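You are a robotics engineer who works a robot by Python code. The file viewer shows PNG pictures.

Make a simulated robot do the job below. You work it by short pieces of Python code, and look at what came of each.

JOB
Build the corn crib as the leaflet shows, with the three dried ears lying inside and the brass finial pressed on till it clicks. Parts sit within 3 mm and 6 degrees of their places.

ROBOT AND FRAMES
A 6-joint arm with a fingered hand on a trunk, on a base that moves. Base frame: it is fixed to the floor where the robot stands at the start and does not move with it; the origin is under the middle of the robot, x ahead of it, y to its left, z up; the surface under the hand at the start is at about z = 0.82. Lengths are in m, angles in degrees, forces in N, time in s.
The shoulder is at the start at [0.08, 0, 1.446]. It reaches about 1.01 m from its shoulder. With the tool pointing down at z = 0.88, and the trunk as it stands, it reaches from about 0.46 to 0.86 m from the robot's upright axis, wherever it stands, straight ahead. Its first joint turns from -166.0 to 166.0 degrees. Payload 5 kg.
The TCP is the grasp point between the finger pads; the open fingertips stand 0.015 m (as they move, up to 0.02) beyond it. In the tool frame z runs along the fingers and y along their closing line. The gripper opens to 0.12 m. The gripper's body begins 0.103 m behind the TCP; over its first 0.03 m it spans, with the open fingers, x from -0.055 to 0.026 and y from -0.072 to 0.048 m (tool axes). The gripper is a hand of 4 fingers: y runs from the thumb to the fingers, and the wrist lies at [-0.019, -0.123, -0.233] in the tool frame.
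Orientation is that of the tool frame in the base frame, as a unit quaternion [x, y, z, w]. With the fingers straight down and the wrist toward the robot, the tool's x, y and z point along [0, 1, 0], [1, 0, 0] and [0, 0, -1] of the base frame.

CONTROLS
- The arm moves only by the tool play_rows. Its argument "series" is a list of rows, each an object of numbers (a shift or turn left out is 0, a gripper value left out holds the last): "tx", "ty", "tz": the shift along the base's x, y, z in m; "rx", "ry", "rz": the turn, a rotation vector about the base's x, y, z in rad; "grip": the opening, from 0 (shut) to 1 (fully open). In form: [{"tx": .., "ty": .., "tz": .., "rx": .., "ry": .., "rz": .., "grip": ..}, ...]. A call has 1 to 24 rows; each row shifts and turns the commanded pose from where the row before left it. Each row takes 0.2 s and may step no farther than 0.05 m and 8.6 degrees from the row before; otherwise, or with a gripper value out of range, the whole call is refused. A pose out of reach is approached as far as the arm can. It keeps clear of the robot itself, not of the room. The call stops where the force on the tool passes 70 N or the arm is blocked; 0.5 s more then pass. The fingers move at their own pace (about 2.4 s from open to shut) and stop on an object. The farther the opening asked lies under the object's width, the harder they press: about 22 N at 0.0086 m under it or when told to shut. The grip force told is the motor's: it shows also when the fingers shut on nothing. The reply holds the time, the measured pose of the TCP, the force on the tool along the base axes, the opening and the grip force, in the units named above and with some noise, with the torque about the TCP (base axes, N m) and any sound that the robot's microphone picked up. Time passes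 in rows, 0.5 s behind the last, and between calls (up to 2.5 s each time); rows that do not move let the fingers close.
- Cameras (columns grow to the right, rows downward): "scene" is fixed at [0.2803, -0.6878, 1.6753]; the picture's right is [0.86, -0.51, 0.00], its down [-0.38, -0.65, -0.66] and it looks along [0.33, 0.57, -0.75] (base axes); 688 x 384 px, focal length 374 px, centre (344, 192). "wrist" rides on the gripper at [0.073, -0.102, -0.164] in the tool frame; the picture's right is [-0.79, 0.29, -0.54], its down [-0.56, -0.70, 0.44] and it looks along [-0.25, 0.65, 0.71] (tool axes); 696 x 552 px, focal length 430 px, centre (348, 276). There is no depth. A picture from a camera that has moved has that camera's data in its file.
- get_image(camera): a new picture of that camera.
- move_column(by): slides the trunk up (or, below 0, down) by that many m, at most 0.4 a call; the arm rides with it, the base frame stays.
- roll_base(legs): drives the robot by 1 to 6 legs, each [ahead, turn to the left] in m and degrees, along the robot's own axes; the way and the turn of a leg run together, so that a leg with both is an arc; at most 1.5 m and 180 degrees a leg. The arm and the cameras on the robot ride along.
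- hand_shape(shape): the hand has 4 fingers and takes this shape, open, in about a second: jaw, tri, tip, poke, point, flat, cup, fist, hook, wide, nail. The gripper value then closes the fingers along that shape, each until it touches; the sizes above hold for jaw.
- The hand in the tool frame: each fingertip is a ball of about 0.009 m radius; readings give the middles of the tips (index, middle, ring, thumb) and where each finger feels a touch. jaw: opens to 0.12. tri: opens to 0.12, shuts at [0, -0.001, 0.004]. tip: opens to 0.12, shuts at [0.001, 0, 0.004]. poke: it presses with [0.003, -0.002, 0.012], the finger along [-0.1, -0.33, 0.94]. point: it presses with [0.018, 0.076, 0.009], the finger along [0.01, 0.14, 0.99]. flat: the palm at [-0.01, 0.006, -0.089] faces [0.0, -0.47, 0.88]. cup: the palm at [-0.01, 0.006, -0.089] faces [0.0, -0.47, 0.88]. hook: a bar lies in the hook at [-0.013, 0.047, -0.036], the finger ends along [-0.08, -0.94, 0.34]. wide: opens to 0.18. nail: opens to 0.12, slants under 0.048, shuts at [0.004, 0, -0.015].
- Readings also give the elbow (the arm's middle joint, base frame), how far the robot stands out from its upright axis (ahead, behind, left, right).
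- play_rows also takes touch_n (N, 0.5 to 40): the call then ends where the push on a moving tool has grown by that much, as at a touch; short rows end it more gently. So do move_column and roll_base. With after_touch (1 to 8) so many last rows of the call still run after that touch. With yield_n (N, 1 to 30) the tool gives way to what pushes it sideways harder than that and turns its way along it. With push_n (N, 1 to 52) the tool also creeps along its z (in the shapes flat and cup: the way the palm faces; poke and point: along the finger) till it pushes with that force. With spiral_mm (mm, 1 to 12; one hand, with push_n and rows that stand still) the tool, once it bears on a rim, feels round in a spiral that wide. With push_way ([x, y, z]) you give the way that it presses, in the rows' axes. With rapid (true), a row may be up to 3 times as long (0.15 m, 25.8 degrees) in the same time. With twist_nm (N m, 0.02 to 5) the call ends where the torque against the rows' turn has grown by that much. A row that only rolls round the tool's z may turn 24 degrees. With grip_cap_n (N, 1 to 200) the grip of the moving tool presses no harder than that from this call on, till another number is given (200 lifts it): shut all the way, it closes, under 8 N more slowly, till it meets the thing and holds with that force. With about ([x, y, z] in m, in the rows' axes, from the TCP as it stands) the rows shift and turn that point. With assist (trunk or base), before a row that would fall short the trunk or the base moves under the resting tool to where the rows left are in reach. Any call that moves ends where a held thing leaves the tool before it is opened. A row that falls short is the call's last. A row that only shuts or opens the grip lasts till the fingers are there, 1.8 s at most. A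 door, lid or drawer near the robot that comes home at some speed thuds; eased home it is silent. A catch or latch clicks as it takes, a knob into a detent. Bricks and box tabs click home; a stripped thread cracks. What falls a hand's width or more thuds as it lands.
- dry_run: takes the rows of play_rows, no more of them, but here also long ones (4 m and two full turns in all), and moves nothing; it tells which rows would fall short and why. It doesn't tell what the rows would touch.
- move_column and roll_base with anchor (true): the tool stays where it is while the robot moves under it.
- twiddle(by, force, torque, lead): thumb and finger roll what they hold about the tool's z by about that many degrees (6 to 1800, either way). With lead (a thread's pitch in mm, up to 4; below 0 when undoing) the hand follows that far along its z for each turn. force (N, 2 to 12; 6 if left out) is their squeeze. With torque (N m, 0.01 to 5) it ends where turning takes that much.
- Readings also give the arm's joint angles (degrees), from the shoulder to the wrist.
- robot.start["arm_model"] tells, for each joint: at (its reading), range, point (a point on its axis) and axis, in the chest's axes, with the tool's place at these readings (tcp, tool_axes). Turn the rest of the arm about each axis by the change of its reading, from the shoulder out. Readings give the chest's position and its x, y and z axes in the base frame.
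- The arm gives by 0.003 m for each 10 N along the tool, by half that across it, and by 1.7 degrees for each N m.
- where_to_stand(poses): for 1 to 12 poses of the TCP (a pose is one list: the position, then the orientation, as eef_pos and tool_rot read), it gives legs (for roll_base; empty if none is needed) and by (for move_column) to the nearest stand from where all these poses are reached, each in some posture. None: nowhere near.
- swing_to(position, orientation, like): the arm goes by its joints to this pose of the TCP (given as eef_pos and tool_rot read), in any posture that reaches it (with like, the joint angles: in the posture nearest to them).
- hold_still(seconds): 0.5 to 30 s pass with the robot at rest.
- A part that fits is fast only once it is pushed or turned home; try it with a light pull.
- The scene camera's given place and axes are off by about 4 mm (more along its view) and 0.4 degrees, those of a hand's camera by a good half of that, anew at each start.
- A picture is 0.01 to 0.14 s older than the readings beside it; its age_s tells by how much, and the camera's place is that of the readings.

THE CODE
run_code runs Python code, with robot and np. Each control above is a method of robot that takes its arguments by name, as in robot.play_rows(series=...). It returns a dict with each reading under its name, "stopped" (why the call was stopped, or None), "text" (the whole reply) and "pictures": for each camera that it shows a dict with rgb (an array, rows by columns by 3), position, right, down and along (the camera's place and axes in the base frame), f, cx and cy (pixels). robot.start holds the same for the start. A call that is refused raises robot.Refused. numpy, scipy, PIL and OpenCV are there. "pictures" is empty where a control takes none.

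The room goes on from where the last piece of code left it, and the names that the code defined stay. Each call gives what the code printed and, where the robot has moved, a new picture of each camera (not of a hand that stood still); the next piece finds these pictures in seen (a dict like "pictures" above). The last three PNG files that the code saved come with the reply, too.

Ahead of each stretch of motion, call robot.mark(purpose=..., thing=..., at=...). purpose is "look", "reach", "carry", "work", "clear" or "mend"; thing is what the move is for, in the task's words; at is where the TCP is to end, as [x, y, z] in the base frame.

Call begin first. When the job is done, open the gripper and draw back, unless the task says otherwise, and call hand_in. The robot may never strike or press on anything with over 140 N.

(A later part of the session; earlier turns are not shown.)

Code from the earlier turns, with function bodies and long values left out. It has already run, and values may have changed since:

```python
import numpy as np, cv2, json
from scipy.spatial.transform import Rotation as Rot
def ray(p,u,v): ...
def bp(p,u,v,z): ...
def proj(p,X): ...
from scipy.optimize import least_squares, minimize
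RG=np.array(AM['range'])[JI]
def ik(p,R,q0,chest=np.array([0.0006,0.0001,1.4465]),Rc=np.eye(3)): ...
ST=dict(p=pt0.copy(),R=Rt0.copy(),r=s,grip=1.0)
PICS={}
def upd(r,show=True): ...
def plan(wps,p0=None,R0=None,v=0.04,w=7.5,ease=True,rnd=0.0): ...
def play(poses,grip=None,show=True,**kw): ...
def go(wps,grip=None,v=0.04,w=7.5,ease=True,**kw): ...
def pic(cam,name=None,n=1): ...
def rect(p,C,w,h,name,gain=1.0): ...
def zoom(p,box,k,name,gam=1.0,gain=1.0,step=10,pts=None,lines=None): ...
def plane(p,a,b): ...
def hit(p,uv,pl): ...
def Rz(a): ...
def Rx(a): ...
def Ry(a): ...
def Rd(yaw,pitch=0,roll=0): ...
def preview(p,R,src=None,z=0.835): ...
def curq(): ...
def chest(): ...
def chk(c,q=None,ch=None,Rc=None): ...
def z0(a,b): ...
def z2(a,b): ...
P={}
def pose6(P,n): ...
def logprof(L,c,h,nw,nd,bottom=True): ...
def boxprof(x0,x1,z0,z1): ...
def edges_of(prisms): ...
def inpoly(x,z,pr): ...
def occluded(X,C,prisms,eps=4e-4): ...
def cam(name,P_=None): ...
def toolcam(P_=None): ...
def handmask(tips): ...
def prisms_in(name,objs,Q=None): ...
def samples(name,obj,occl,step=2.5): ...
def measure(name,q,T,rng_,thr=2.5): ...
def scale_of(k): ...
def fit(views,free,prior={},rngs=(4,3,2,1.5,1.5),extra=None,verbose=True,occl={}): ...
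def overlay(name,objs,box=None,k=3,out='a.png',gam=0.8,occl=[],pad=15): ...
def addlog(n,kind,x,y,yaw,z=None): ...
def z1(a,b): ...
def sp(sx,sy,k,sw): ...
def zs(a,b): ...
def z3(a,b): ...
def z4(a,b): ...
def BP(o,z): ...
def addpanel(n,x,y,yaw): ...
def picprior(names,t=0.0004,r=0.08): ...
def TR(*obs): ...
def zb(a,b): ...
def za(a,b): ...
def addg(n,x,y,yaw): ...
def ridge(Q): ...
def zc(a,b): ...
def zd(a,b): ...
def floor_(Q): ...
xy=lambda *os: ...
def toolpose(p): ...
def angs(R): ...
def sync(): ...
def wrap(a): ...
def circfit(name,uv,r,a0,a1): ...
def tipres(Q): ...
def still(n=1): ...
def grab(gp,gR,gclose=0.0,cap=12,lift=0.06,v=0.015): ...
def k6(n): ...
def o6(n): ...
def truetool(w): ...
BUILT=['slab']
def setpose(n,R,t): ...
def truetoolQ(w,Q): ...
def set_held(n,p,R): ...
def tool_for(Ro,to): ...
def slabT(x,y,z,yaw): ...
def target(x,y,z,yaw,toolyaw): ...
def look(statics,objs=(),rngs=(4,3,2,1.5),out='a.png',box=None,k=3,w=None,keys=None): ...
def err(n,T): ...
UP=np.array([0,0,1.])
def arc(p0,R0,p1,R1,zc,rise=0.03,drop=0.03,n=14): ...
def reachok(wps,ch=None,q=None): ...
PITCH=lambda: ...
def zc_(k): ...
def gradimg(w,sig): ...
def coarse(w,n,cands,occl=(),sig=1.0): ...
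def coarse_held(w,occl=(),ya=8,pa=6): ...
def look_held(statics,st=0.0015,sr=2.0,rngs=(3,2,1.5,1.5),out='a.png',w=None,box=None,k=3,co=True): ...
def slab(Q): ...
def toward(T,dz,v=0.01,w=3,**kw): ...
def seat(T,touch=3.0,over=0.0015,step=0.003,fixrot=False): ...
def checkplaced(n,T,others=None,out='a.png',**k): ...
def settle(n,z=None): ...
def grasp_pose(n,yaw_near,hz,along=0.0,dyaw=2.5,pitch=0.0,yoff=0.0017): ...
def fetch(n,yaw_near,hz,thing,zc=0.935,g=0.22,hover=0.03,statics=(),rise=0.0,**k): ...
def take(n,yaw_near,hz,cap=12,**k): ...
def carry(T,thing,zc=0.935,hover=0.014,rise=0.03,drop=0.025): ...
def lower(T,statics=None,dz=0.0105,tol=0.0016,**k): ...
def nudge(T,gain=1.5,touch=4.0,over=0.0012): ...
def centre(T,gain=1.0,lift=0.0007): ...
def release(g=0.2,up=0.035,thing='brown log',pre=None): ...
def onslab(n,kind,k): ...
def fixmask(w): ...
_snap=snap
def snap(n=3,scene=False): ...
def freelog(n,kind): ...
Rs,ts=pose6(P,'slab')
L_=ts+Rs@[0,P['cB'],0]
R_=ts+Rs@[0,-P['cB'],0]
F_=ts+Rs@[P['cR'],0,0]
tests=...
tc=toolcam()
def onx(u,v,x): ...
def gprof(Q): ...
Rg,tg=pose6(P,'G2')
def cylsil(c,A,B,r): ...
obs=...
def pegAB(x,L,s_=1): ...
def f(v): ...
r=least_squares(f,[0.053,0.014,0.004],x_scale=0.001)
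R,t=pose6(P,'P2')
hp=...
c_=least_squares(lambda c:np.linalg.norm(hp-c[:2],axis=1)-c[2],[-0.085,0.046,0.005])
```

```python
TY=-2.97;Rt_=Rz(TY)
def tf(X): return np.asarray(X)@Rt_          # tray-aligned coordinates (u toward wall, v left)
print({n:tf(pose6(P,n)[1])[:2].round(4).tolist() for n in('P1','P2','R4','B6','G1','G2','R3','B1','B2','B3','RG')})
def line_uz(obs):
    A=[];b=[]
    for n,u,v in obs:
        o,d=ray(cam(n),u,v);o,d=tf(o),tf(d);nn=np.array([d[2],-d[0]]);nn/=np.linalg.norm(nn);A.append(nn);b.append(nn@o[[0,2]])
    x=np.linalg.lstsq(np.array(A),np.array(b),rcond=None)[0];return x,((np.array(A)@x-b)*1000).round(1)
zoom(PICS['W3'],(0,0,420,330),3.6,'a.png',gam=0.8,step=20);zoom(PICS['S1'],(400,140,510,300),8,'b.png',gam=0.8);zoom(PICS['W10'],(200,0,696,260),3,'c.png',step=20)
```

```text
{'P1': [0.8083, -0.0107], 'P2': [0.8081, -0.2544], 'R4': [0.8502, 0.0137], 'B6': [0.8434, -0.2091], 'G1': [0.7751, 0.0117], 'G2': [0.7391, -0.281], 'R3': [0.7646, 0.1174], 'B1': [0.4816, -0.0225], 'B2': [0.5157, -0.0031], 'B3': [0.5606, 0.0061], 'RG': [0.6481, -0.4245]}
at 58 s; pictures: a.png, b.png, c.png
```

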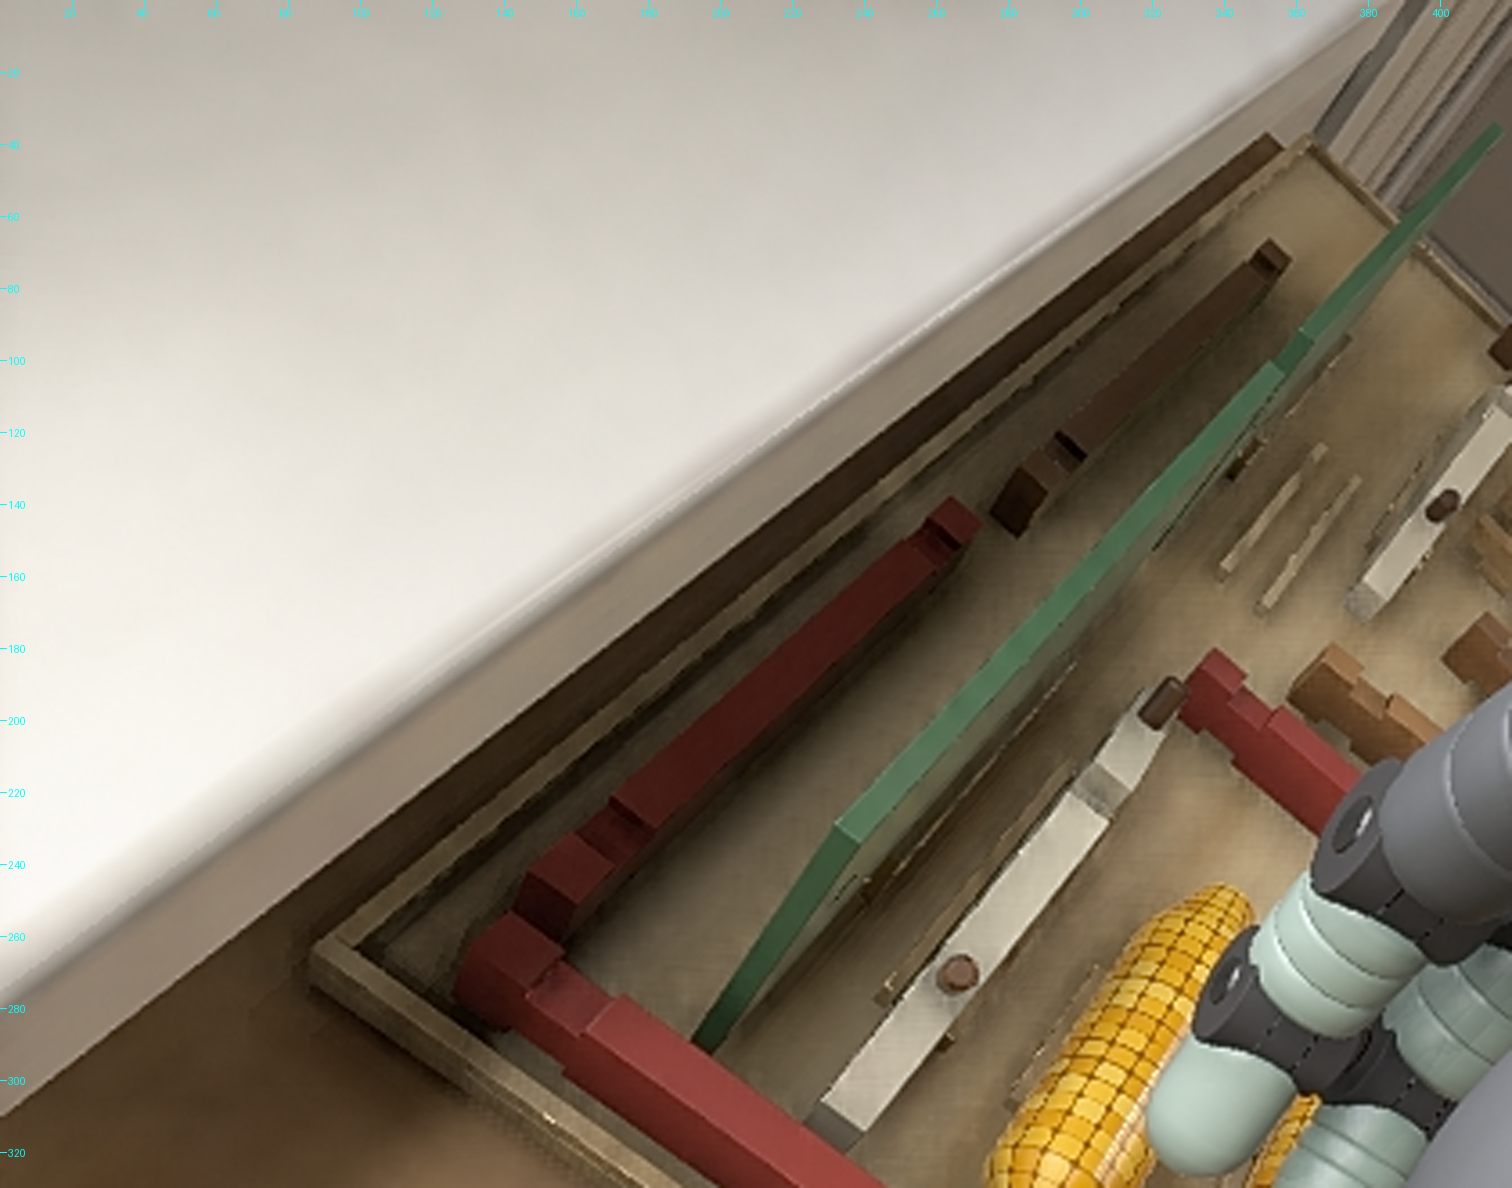

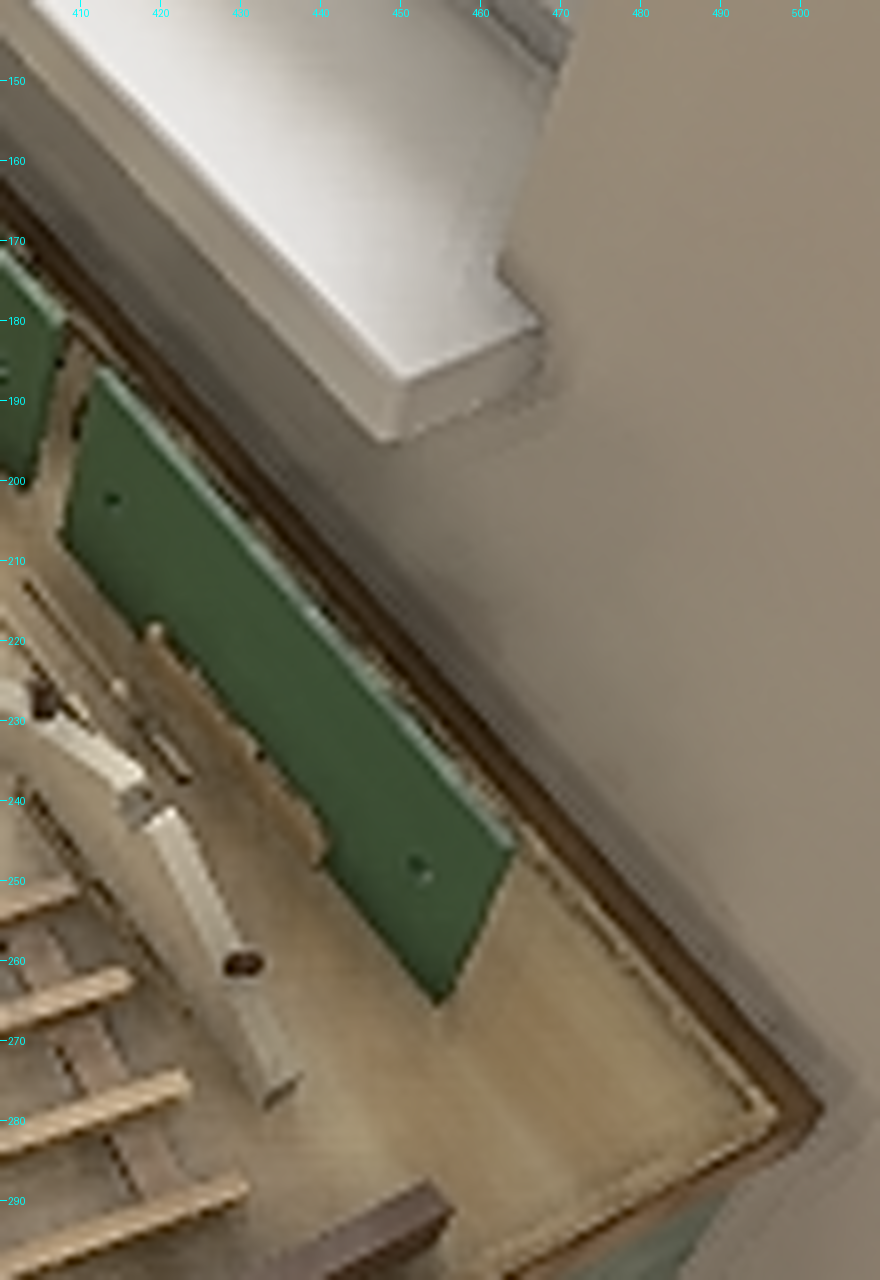

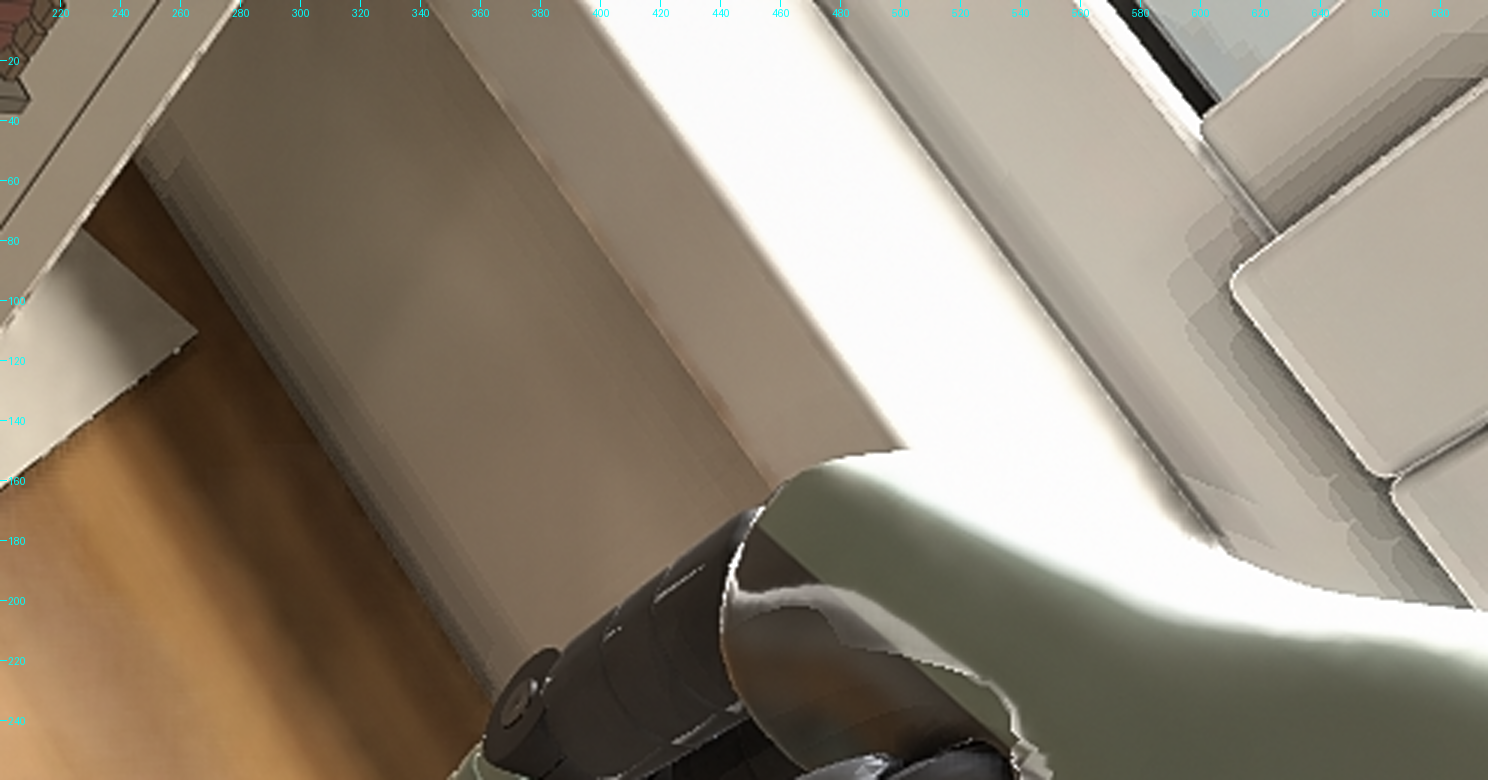

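```python
a3=lambda a,b:('W3',a/3.6,b/3.6);s8=lambda a,b:('S1',400+a/8,140+b/8);c10=lambda a,b:('W10',200+a/3,b/3)
top=line_uz([a3(0,1008),a3(700,485),s8(400,385),s8(30,5),c10(580,0),c10(900,445),('W2',0,26)]);print('sill top front',top)
bot=line_uz([a3(0,1117),a3(700,572),s8(383,443),s8(0,60),c10(430,0),c10(770,480)]);print('sill bottom front',bot)
print('table back edge',line_uz([a3(1265,134),s8(823,1108),c10(133,160),c10(490,700),('W4',670/3,55/3),('W4',0,118)]))
print('window frame foot',line_uz([c10(815,0),c10(1220,540),s8(555,70),('W0',100+512/4,0),('W0',100+1280/4,680/4)]))
print('sill corner',tf(BP(s8(402,382),top[0][1])),'wall',tf(BP(s8(540,323),top[0][1])),tf(BP(s8(497,272),top[0][1])))
for nm,o in dict(rimFR=[s8(778,1110),a3(1305,133),z4(738,74)],tabFR=[s8(823,1108),a3(1265,134),z4(670,55)],rimFL=[a3(313,950),('S1',380.5,146.5)],rimNL=[('W3',495,551.5),zs(80,318)],hold2a=[z4(483,486),('W5',121,123),s8(153,626)],hold2b=[z4(703,337),('W5',226,67)],emptyrail=[z4(462,735),('W5',113,231),('W6',120,192)]).items():
    X,e=TR(*o);print(nm,tf(X),e)
zoom(PICS['W2'],(430,380,620,552),7,'a.png',gam=0.8)
zoom(PICS['W3'],(380,440,520,552),8,'b.png',gam=0.8)
```

```text
sill top front (array([0.8493, 0.977 ]), array([-0.3,  1.1,  1.8, -0.5,  1.1,  0.7, -3.6]))
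sill bottom front (array([0.8474, 0.9527]), array([ 1.4,  1.3,  1.6, -5.6,  0.8,  0.9]))
table back edge (array([0.8903, 0.8285]), array([-3.3,  0.6, -1.6, -1.4,  2.8,  2.7]))
window frame foot (array([0.9897, 0.9827]), array([-0.3, -0.5, -0.9,  0.8,  0.8]))
sill corner [ 0.853  -0.2332  0.977 ] wall [ 0.9091 -0.2328  0.977 ] [ 0.9116 -0.2081  0.977 ]
rimFR [ 0.8748 -0.4446  0.8326] 1.1
tabFR [ 0.8952 -0.4459  0.8195] 3.2
rimFL [0.8787 0.1289 0.8209] 0.1
rimNL [0.4662 0.132  0.8325] 1.8
hold2a [ 0.8033 -0.2041  0.847 ] 2.5
hold2b [ 0.7999 -0.2985  0.8507] 0.4
emptyrail [ 0.7661 -0.1543  0.8341] 0.5
at 58 s; pictures: a.png, b.png
```

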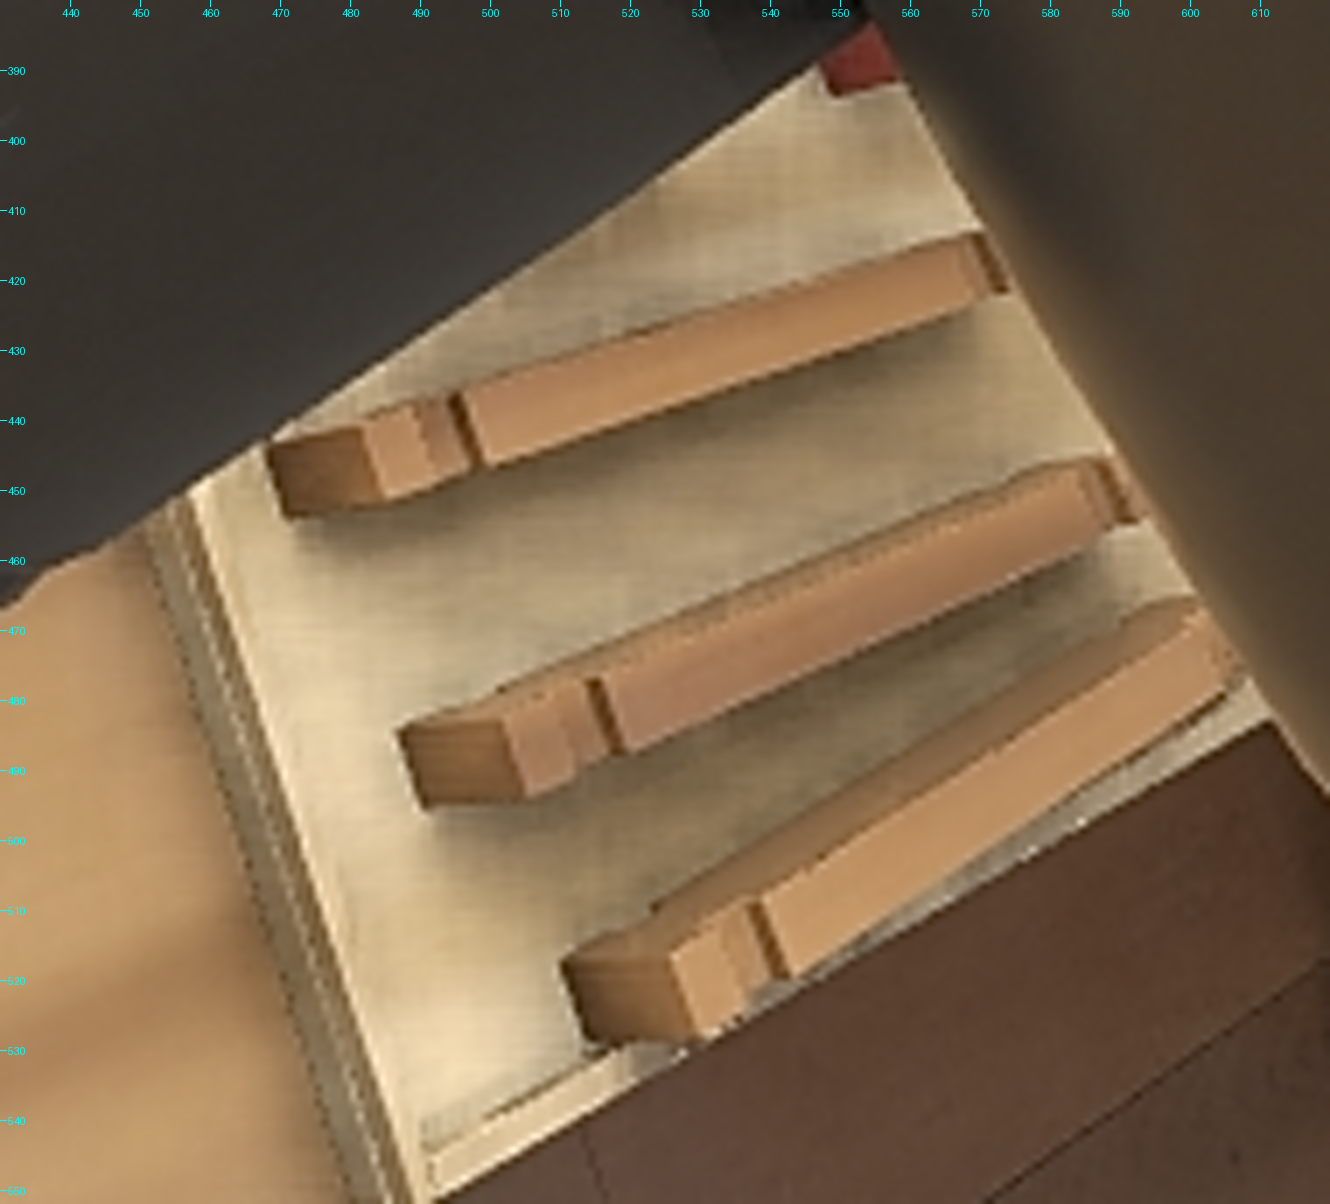

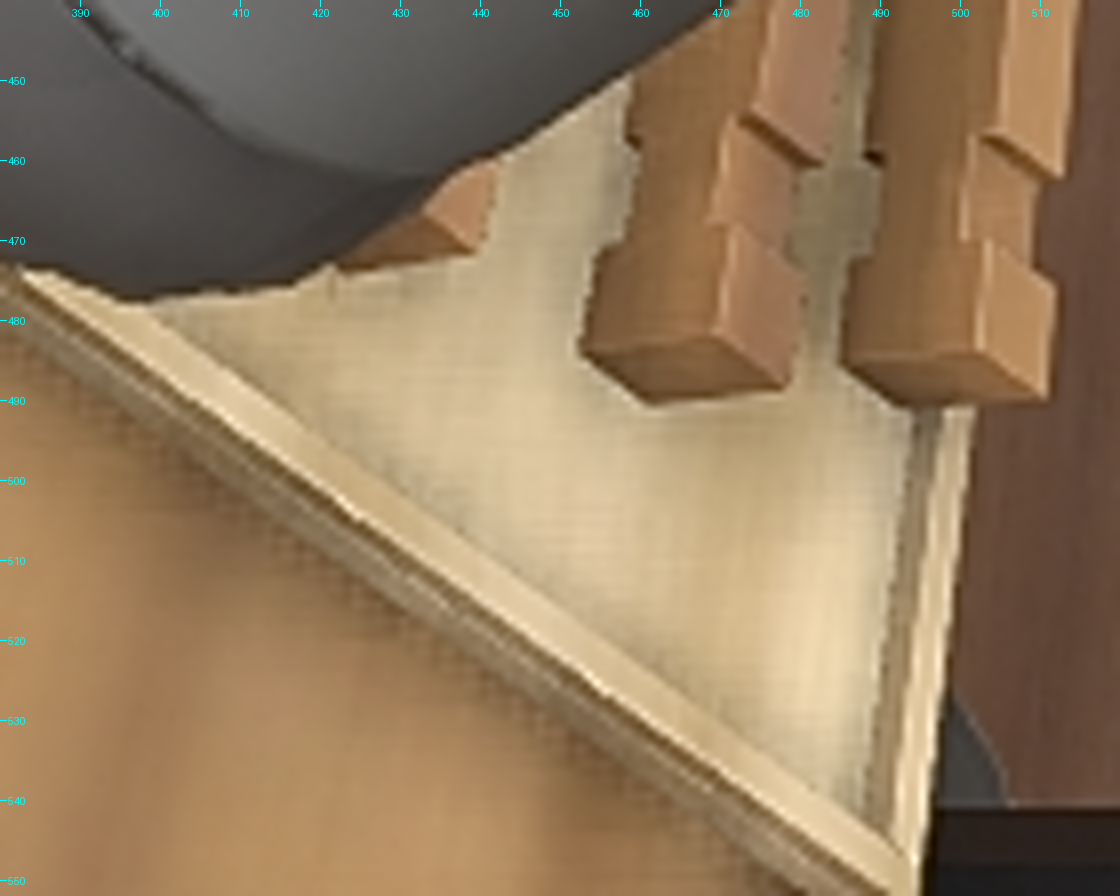

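```python
def snap(n=3):
    w=_snap(n,False);fixmask(w);sname='S'+w[1:];pic('scene',sname,3);PICS[sname]['tips']=ST['r']['fingertips'];return w
ST['p'],ST['R']=truetool('W25')
gp,gR=grasp_pose('R1',-90,0.018)
robot.mark(purpose='reach',thing='red log',at=gp.tolist())
a=gp+np.array([-0.07,0,0.085]);wp=arc(ST['p'],ST['R'],a,gR,0.935,rise=0.0,drop=0.0)
if reachok(wp):
    go(wp,grip=0.22)
    upd(robot.roll_base(legs=[[0.07,0]]));print(ST['r']['robot x, y, heading'],ST['r']['chest position'],ST['r']['chest axes'])
    w=look(['G2','P2','P1'],['R1'],box=(0,0,560,552),k=2.4,rngs=(6,4,2,1.5))
```

```text
ik err 0.0 qmin [ -27.   16.   78.  -39. -106.    3.] qmax [  1.  27.  98.  -2. -68.  77.] end [   1.   21.   90.  -39. -106.   77.]
t=62.1 p=[0.6099, -0.1315, 0.9307] F=[0.0, 0.0, -0.7] T=[-0.01, -0.03, 0.01] w=0.0268 gf=0.1 q=[1.1, 20.8, 0.0, 90.1, -38.7, -106.5, 76.9] stop=None | joints allow a turn about the tool's z of: [20.0, -180.0]
t=63.8 p=[0.6818, -0.1327, 0.9312] F=[-0.7, 1.0, -0.4] T=[-0.02, -0.03, -0.01] w=0.0268 gf=0.1 q=[1.2, 20.9, 0.0, 90.0, -38.5, -106.5, 76.7] stop=None | 
[0.0779, 0.0021, 0.0] [0.0706, 0.0004, 1.4459] [[1.0, 0.0008, 0.0013], [-0.0008, 1.0, 0.0], [-0.0013, 0.0, 1.0]]
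W26 [ 0.6811 -0.1316  0.9313] [-90.73   0.33  -0.03]
W26.tx=0.15±0.31; W26.ty=0.51±0.26; W26.tz=-1.08±0.21; W26.rx=0.04±0.05; W26.ry=0.00±0.05; W26.rz=0.08±0.04; R1.x=678.87±0.11; R1.y=-129.50±0.14; R1.yaw=-2.99±0.05
W26/G2:179,0.24  W26/P2:232,0.16  W26/P1:80,0.18  W26/R1:212,0.08
at 64 s; pictures: scene, wrist, a.png
```

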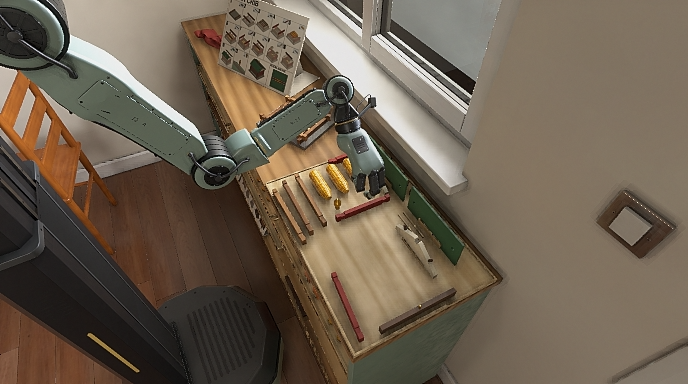

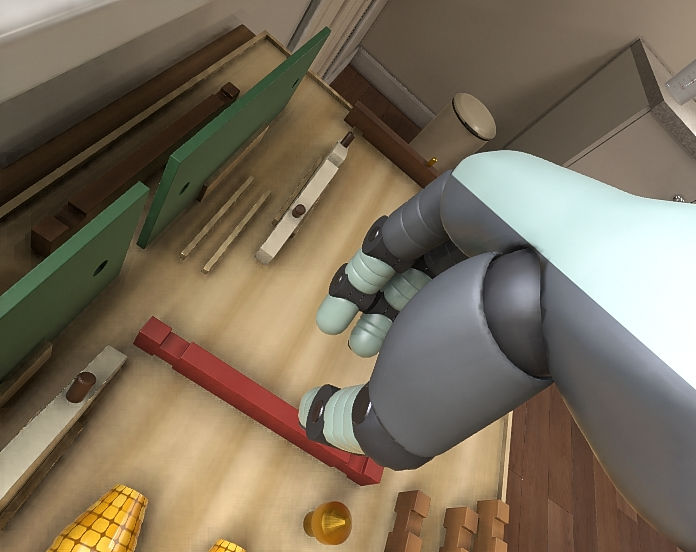

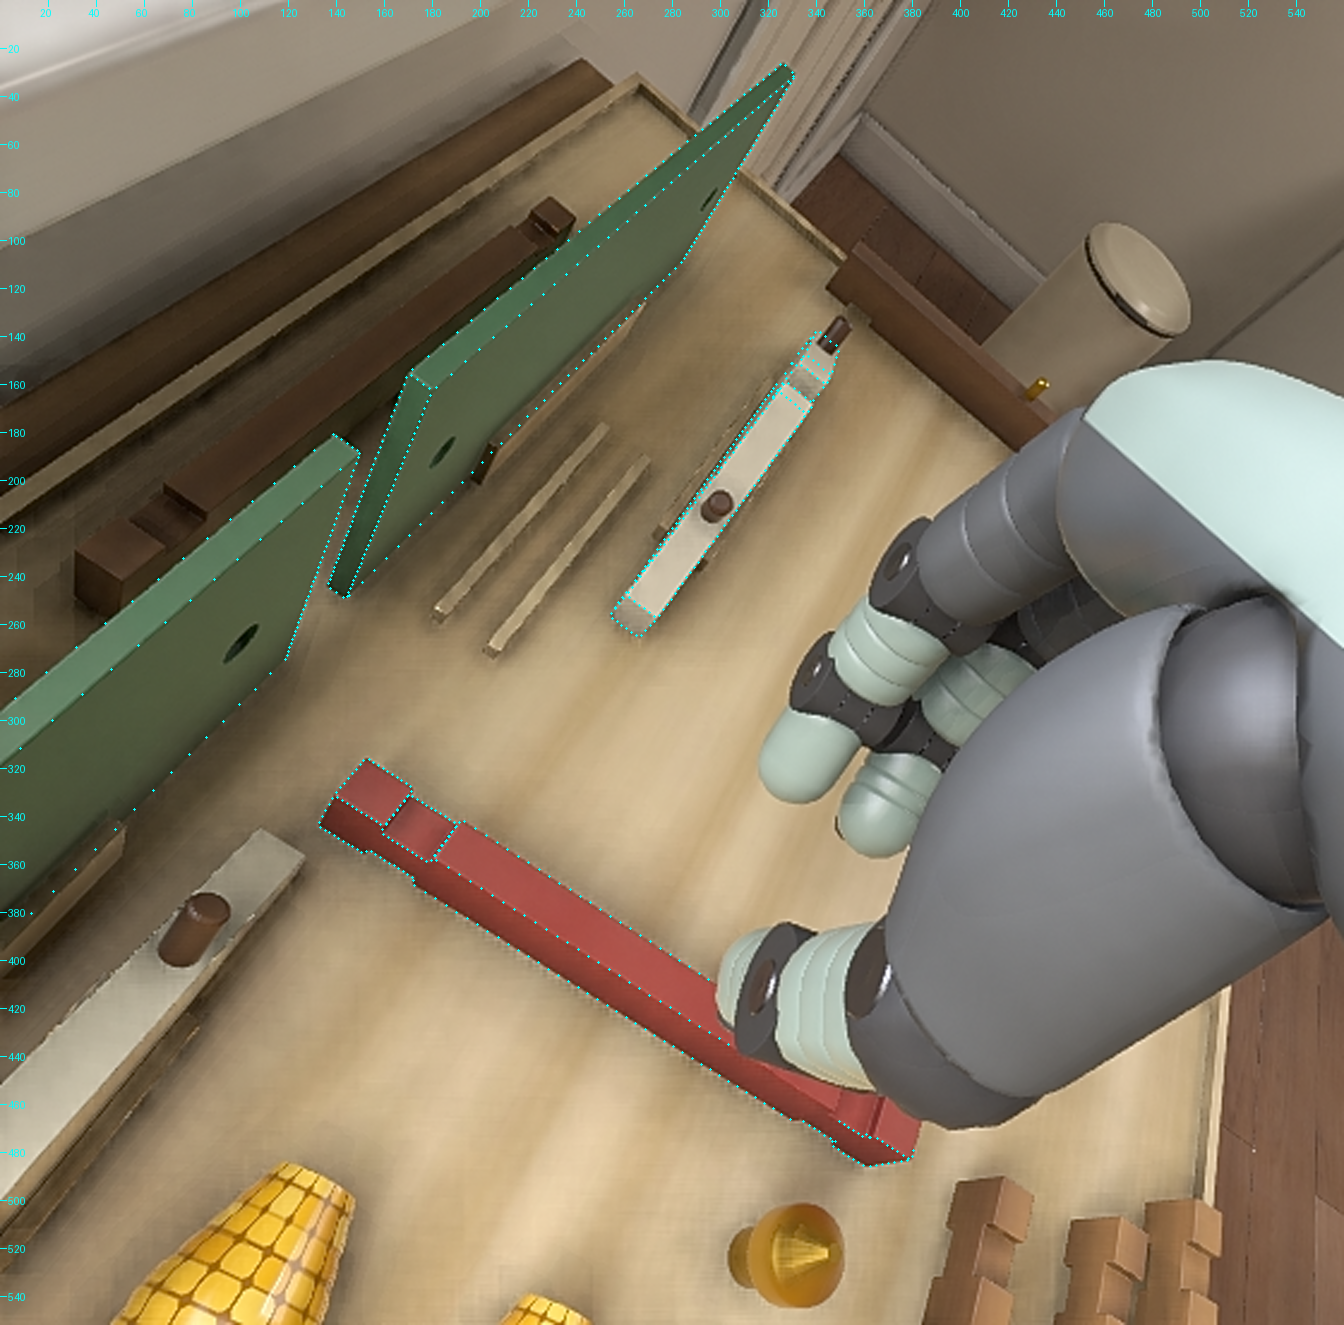

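```python
def grab(gp,gR,gclose=0.0,cap=12,v=0.02):
    ps=plan([(gp,gR)],v=v);ps=ps+[ps[-1]]*2
    return play(ps,grip=[None]*(len(ps)-1)+[gclose],grip_cap_n=cap)
w=take('R1',-90,0.018,yoff=0.0012)
look_held(['G2','P2'],w=w,out='b.png',k=2)
def loc(n): return (pose6(P,n)[1]-pose6(P,'slab')[1])@pose6(P,'slab')[0]
def notch(n,s_):
    R,t=pose6(P,n);c=P['cB'] if n[0]=='B' else P['cR'];Rs,ts=pose6(P,'slab');a=(t+R[:,0]*c-ts)@Rs;b=(t-R[:,0]*c-ts)@Rs
    k=1 if n[0]=='B' else 0
    return a if a[k]*s_>b[k]*s_ else b
def over(n1,n2,s_,z,toolyaw,pull=0.5):
    """target on the notches of logs n1,n2 at their s_ end, drawn part way to the nominal place"""
    a,b=notch(n1,s_),notch(n2,s_);m=(a+b)/2;d=a-b
    if n1[0]=='B': nom=np.array([0,s_*P['cB']]);y0=0
    else: nom=np.array([s_*P['cR'],0]);y0=90
    ang=np.degrees(np.arctan2(d[1],d[0]));da=(ang-y0+90)%180-90
    xy_=m[:2]*(1-pull)+nom*pull;print('notches',a[:2]*1000,b[:2]*1000,'->',xy_*1000,round(da,2))
    return target(xy_[0],xy_[1],z,y0+da*(1-pull*0.5),toolyaw)
T=over('B4','B5',1,zc_(1),-63)
if ST['r']['gripper_width']>0.003 and carry(T,'red log',rise=0.05,zc=0.94):
    w=look_held(BUILT);err('R1',T)
```

```text
t=66.5 p=[0.6814, -0.131, 0.8446] F=[0.5, -0.6, 1.4] T=[0.0, 0.0, -0.01] w=0.007 gf=12.3 q=[1.1, 19.1, 0.0, 78.3, -36.9, -95.7, 85.3] stop=None | mean force: [0.11, 0.1, 0.26] ; touch: [[0.0107, 0.0052, 0.0049], [-0.0119, 0.0039, 0.0051], -, [0.0, -0.007, 0.0042]] ; joints allow a turn about the tool's z of: [80.0, -210.0]
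W27 [ 0.681  -0.1304  0.8448] [-90.8    0.27  -0.07]
in hand [-2.076  -0.7955 16.4795] [  2.19   0.08 179.73]
coarse (np.float64(-0.5), np.float64(0.0), 0, -0.001) 8.45
in hand [-2.0828 -1.7773 16.4795] [  1.69   0.08 179.73]
W27.tx=-0.35±0.25; W27.ty=0.15±0.30; W27.tz=-0.50±0.22; W27.rx=0.02±0.06; W27.ry=0.04±0.05; W27.rz=-0.02±0.06; R1.x=678.81±0.12; R1.y=-128.00±0.24; R1.z=828.24±0.37; R1.yaw=-2.28±0.12; R1.pitch=0.07±0.20; R1.roll=0.84±0.27
W27/G2:196,0.23  W27/P2:138,0.18  W27/R1:212,0.12
in hand [-2.3696 -1.8726 16.7875] [   1.49    0.05 -179.4 ]
notches [68.5302 84.6068] [-68.0308  85.2802] -> [ 0.1248 84.9822] -0.28
ik err 0.0051 qmin [ -50.   20.   24.  -40. -115.   78.] qmax [  1.  52.  93. -34. -93. 118.] end [-50.  52.  24. -34. -93. 118.]
at 67 s; pictures: scene, wrist, b.png
```

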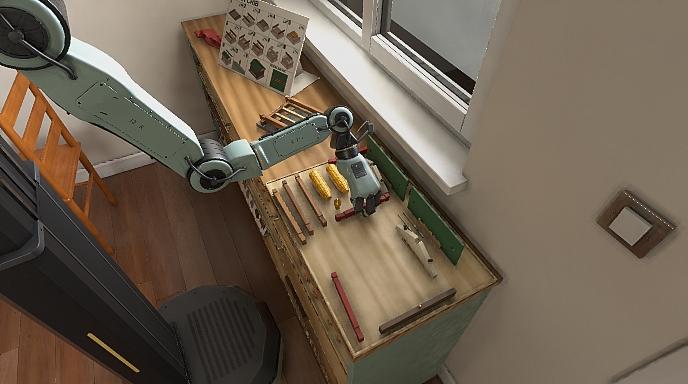

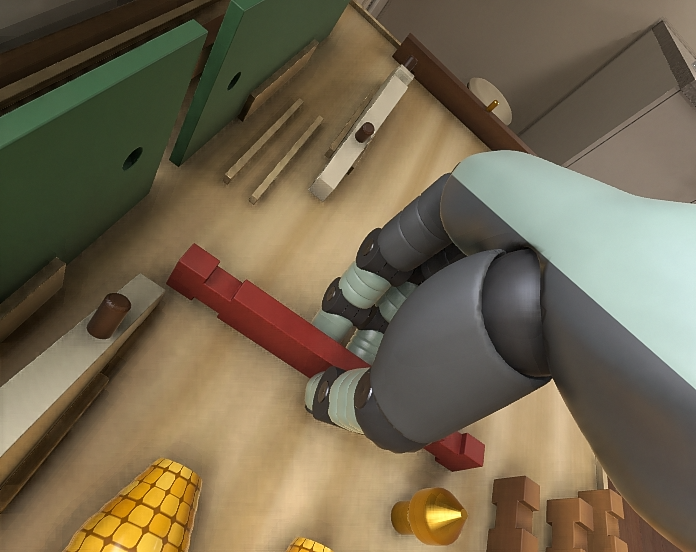

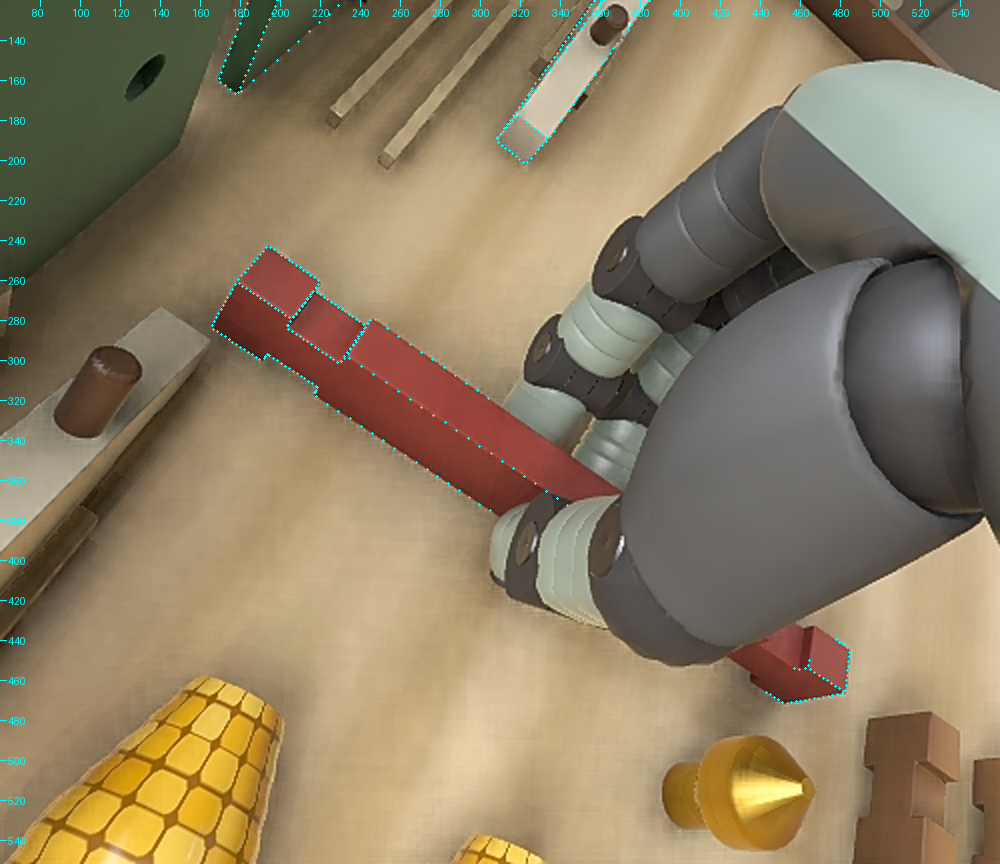

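```python
def ikpath(wps,q=None,ch=None,margin=2.5):
    q=curq() if q is None else q;c_,Rc=chest();ch=c_ if ch is None else ch;bad=0;Q=[]
    for p,R in wps:
        q,e=ik(np.array(p),R,q,ch,Rc);Q.append(q);bad=max(bad,e*1000,*(RG[:,0]+margin-q),*(q-RG[:,1]+margin),15-q[2])
    return bad,np.array(Q)
def relieve(wp,lo,hi):
    """lean the tool a little on the free middle part wp[lo:hi] where a joint would reach its limit"""
    n=hi-lo;b=np.sin(np.linspace(0,np.pi,n+2)[1:-1])**0.7
    for mag in(0,5,10,15):
        best=None
        for ang in ([0] if mag==0 else range(0,360,45)):
            rv=np.radians(mag)*np.array([np.cos(np.radians(ang)),np.sin(np.radians(ang)),0])
            w2=[(p,Rot.from_rotvec(rv*b[i-lo]).as_matrix()@R) if lo<=i<hi else (p,R) for i,(p,R) in enumerate(wp)]
            bad,Q=ikpath(w2)
            if best is None or bad<best[0]: best=(bad,w2,ang)
        if best[0]<0.5:
            if mag: print('lean',mag,best[2])
            return best[1]
    print('no relief',best[0]);return None
def carry(T,thing,zc=0.925,hover=0.014,rise=0.03,drop=0.025):
    tp,tR=tool_for(*T);wp=relieve(arc(ST['p'],ST['R'],tp+UP*hover,tR,zc,rise=rise,drop=drop),1,11)
    if wp is None or not reachok(wp+[(tp,tR)]): return False
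    robot.mark(purpose='carry',thing=thing,at=tp.tolist());go(wp);return True
if carry(T,'red log',rise=0.05,zc=0.92,drop=0.015):
    w=look_held(BUILT);err('R1',T)
```

```text
lean 5 315
ik err 0.0 qmin [ -50.   17.   24.  -38. -111.   80.] qmax [  1.  52.  94. -34. -93. 118.] end [-50.  52.  24. -34. -93. 118.]
t=70.6 p=[0.652, 0.4046, 0.8936] F=[1.1, 0.6, 0.6] T=[-0.01, 0.02, -0.02] w=0.0064 gf=11.7 q=[-50.0, 49.6, 0.0, 32.2, -34.4, -98.0, 114.1] stop=None | touch: [[0.011, 0.0049, 0.0041], [-0.0099, 0.0054, 0.0054], -, [0.0002, -0.0068, 0.0045]] ; joints allow a turn about the tool's z of: [0.0, -190.0]
W28 [0.652  0.4052 0.8942] [-64.12  -0.91  -0.17]
coarse (np.float64(1.0), np.float64(0.0), 0.001, 0.001) 9.09
in hand [-1.3365 -0.9137 16.7875] [   2.49    0.05 -179.4 ]
W28.tx=-0.43±0.31; W28.ty=0.23±0.22; W28.tz=-1.02±0.14; W28.rx=-0.07±0.04; W28.ry=0.15±0.06; W28.rz=-0.06±0.04; R1.x=649.38±0.08; R1.y=406.48±0.18; R1.z=878.02±0.33; R1.yaw=23.67±0.13; R1.pitch=-0.13±0.21; R1.roll=1.62±0.28
W28/slab:314,0.28  W28/B4:167,0.26  W28/B5:29,0.28  W28/FL:197,0.27  W28/R1:203,0.13
in hand [-1.5645 -1.5263 16.7776] [   2.15    0.43 -177.44]
R1 off target (slab axes) mm [ 0.36 -0.4  16.05] deg [ 1.62 -0.14 -0.33]
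at 71 s; pictures: scene, wrist, a.png
```

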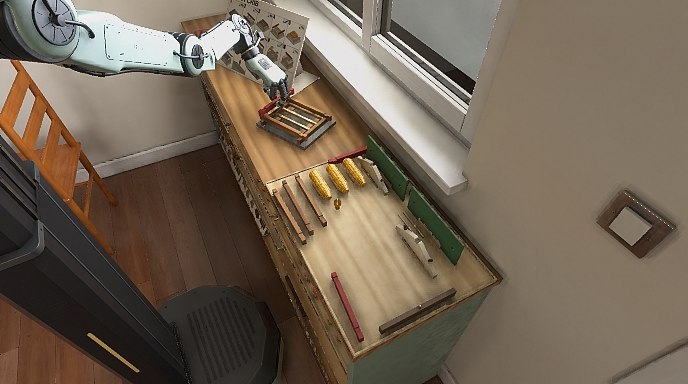

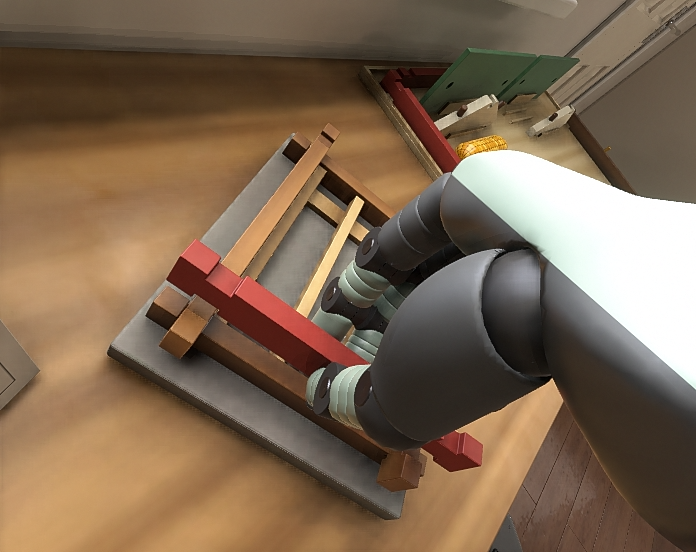

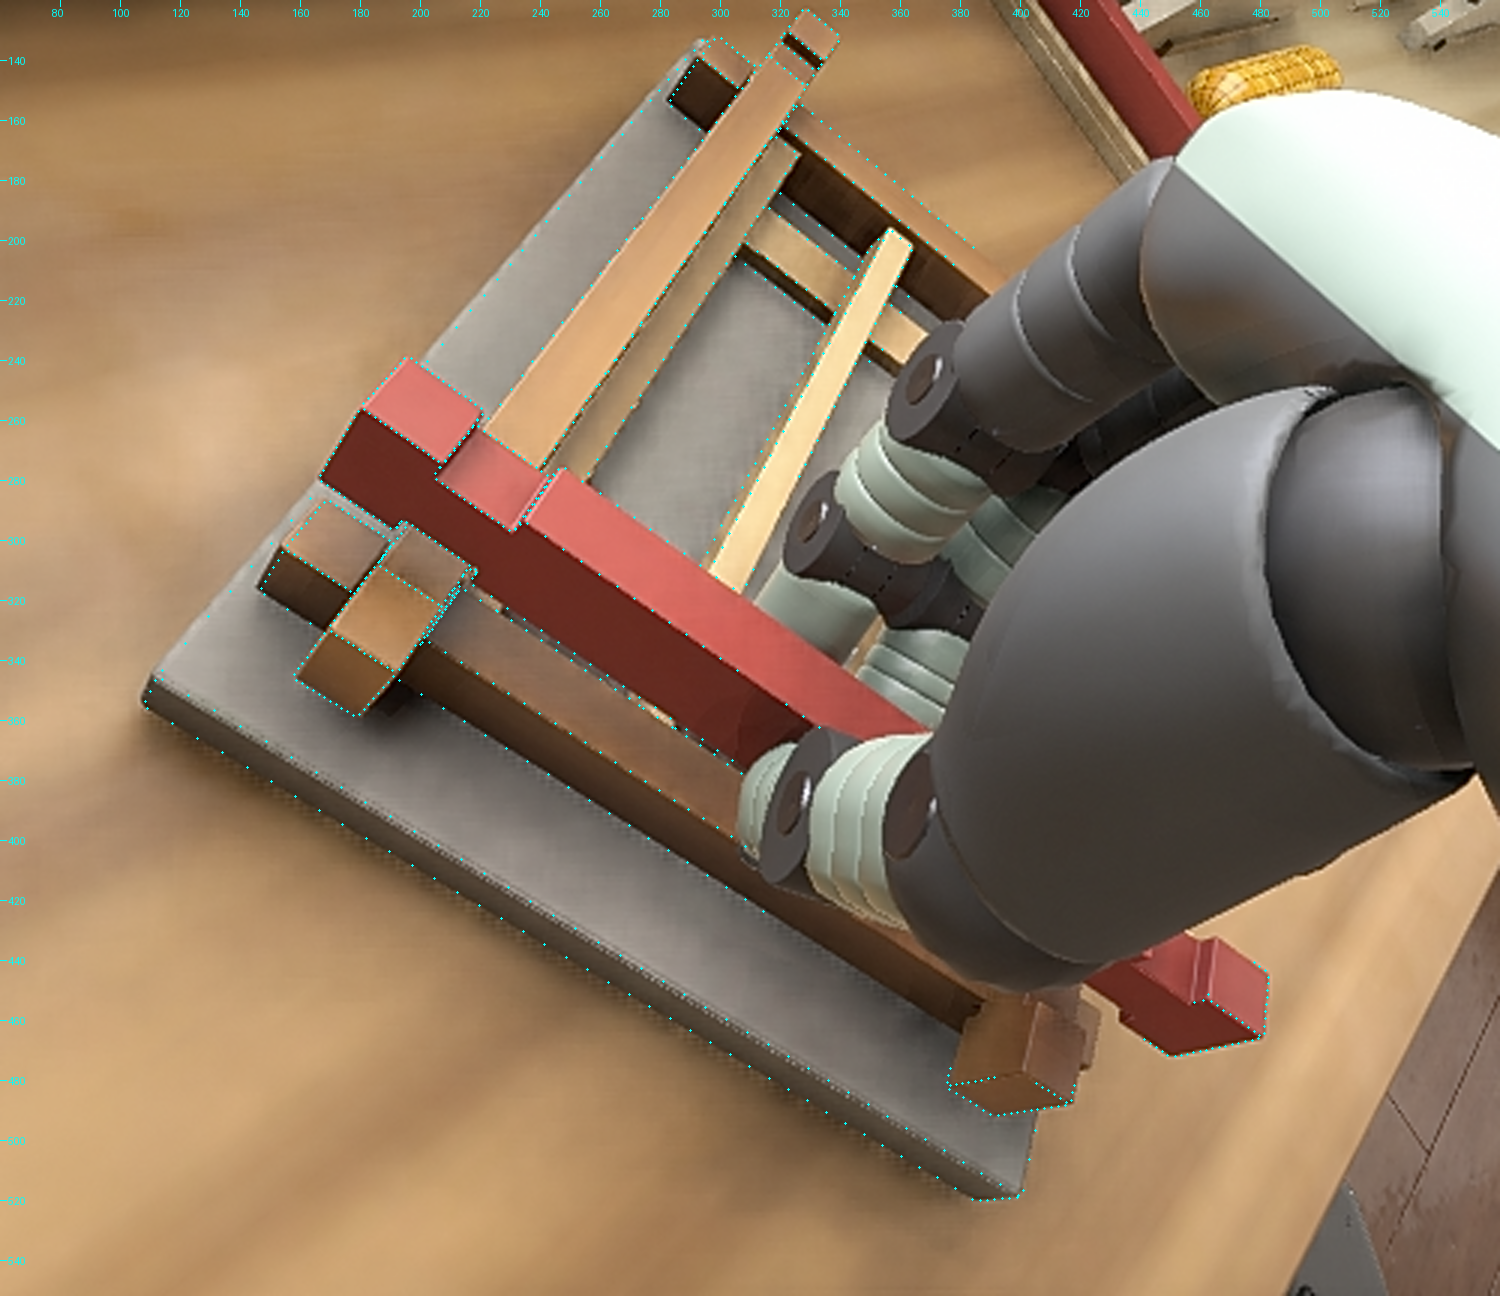

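```python
w=lower(T)
```

```text
t=71.3 p=[0.6509, 0.4064, 0.8883] F=[-0.4, -0.4, 0.1] T=[-0.03, 0.03, 0.0] w=0.0064 gf=11.1 q=[-50.6, 51.6, 0.0, 26.4, -35.5, -95.7, 116.3] stop=None | touch: [[0.012, 0.0046, 0.0037], [-0.01, 0.0045, 0.0055], -, [-0.0003, -0.0077, 0.0041]] ; joints allow a turn about the tool's z of: [0.0, -190.0]
W29 [0.6506 0.4067 0.8881] [-63.84  -2.52  -0.24]
coarse (np.float64(0.0), np.float64(0.0), 0, 0) 9.75
in hand [-1.5645 -1.5263 16.7776] [   2.15    0.43 -177.44]
W29.tx=-0.45±0.30; W29.ty=0.05±0.22; W29.tz=-0.38±0.15; W29.rx=-0.06±0.04; W29.ry=0.12±0.06; W29.rz=-0.11±0.04; R1.x=648.44±0.08; R1.y=407.08±0.19; R1.z=871.44±0.32; R1.yaw=24.00±0.13; R1.pitch=-0.09±0.20; R1.roll=0.16±0.27
W29/slab:275,0.33  W29/B4:168,0.24  W29/B5:23,0.27  W29/FL:189,0.27  W29/R1:205,0.10
in hand [-1.5567 -1.5273 16.8399] [   2.16    0.4  -177.31]
R1 off target (slab axes) mm [-0.26  0.54  9.47] deg [ 0.16 -0.09 -0.01]
t=72.9 p=[0.651, 0.4049, 0.8803] F=[-0.2, -0.6, 1.2] T=[0.0, -0.1, 0.0] w=0.0071 gf=11.9 q=[-50.5, 53.2, 0.0, 22.0, -35.4, -93.2, 118.0] stop=stopped in row 5: the force on the tool changed by as much as was asked; the commanded pose now lies on the row's line, as far along as the tool got | touch: [[0.0124, 0.006, 0.0042], [-0.0117, 0.0036, 0.0056], -, [0.0001, -0.007, 0.0043]] ; joints allow a turn about the tool's z of: [0.0, -190.0] ; stopped in row 5: the force on the tool changed by as much as was asked; the commanded pose now lies on the row's line, as far along as the tool got
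W30 [0.6507 0.4055 0.8811] [-63.86  -2.58  -0.16]
coarse (np.float64(1.0), np.float64(1.0), 0, 0) 8.85
in hand [-1.3143 -1.5504 16.8652] [   3.16    1.4  -177.28]
W30.tx=-1.17±0.28; W30.ty=-0.54±0.19; W30.tz=-0.36±0.13; W30.rx=-0.10±0.04; W30.ry=0.15±0.06; W30.rz=-0.11±0.04; R1.x=649.24±0.08; R1.y=406.03±0.20; R1.z=864.40±0.32; R1.yaw=22.97±0.14; R1.pitch=-1.07±0.20; R1.roll=-0.53±0.30
W30/slab:272,0.33  W30/B4:169,0.27  W30/B5:30,0.24  W30/FL:189,0.30  W30/R1:207,0.15
in hand [-1.6709 -1.5428 16.722 ] [   3.18    1.29 -177.95]
R1 off target (slab axes) mm [ 0.05 -0.75  2.43] deg [-0.55 -1.06 -1.05]
at 73 s; pictures: scene, wrist, b.png, a.png
```

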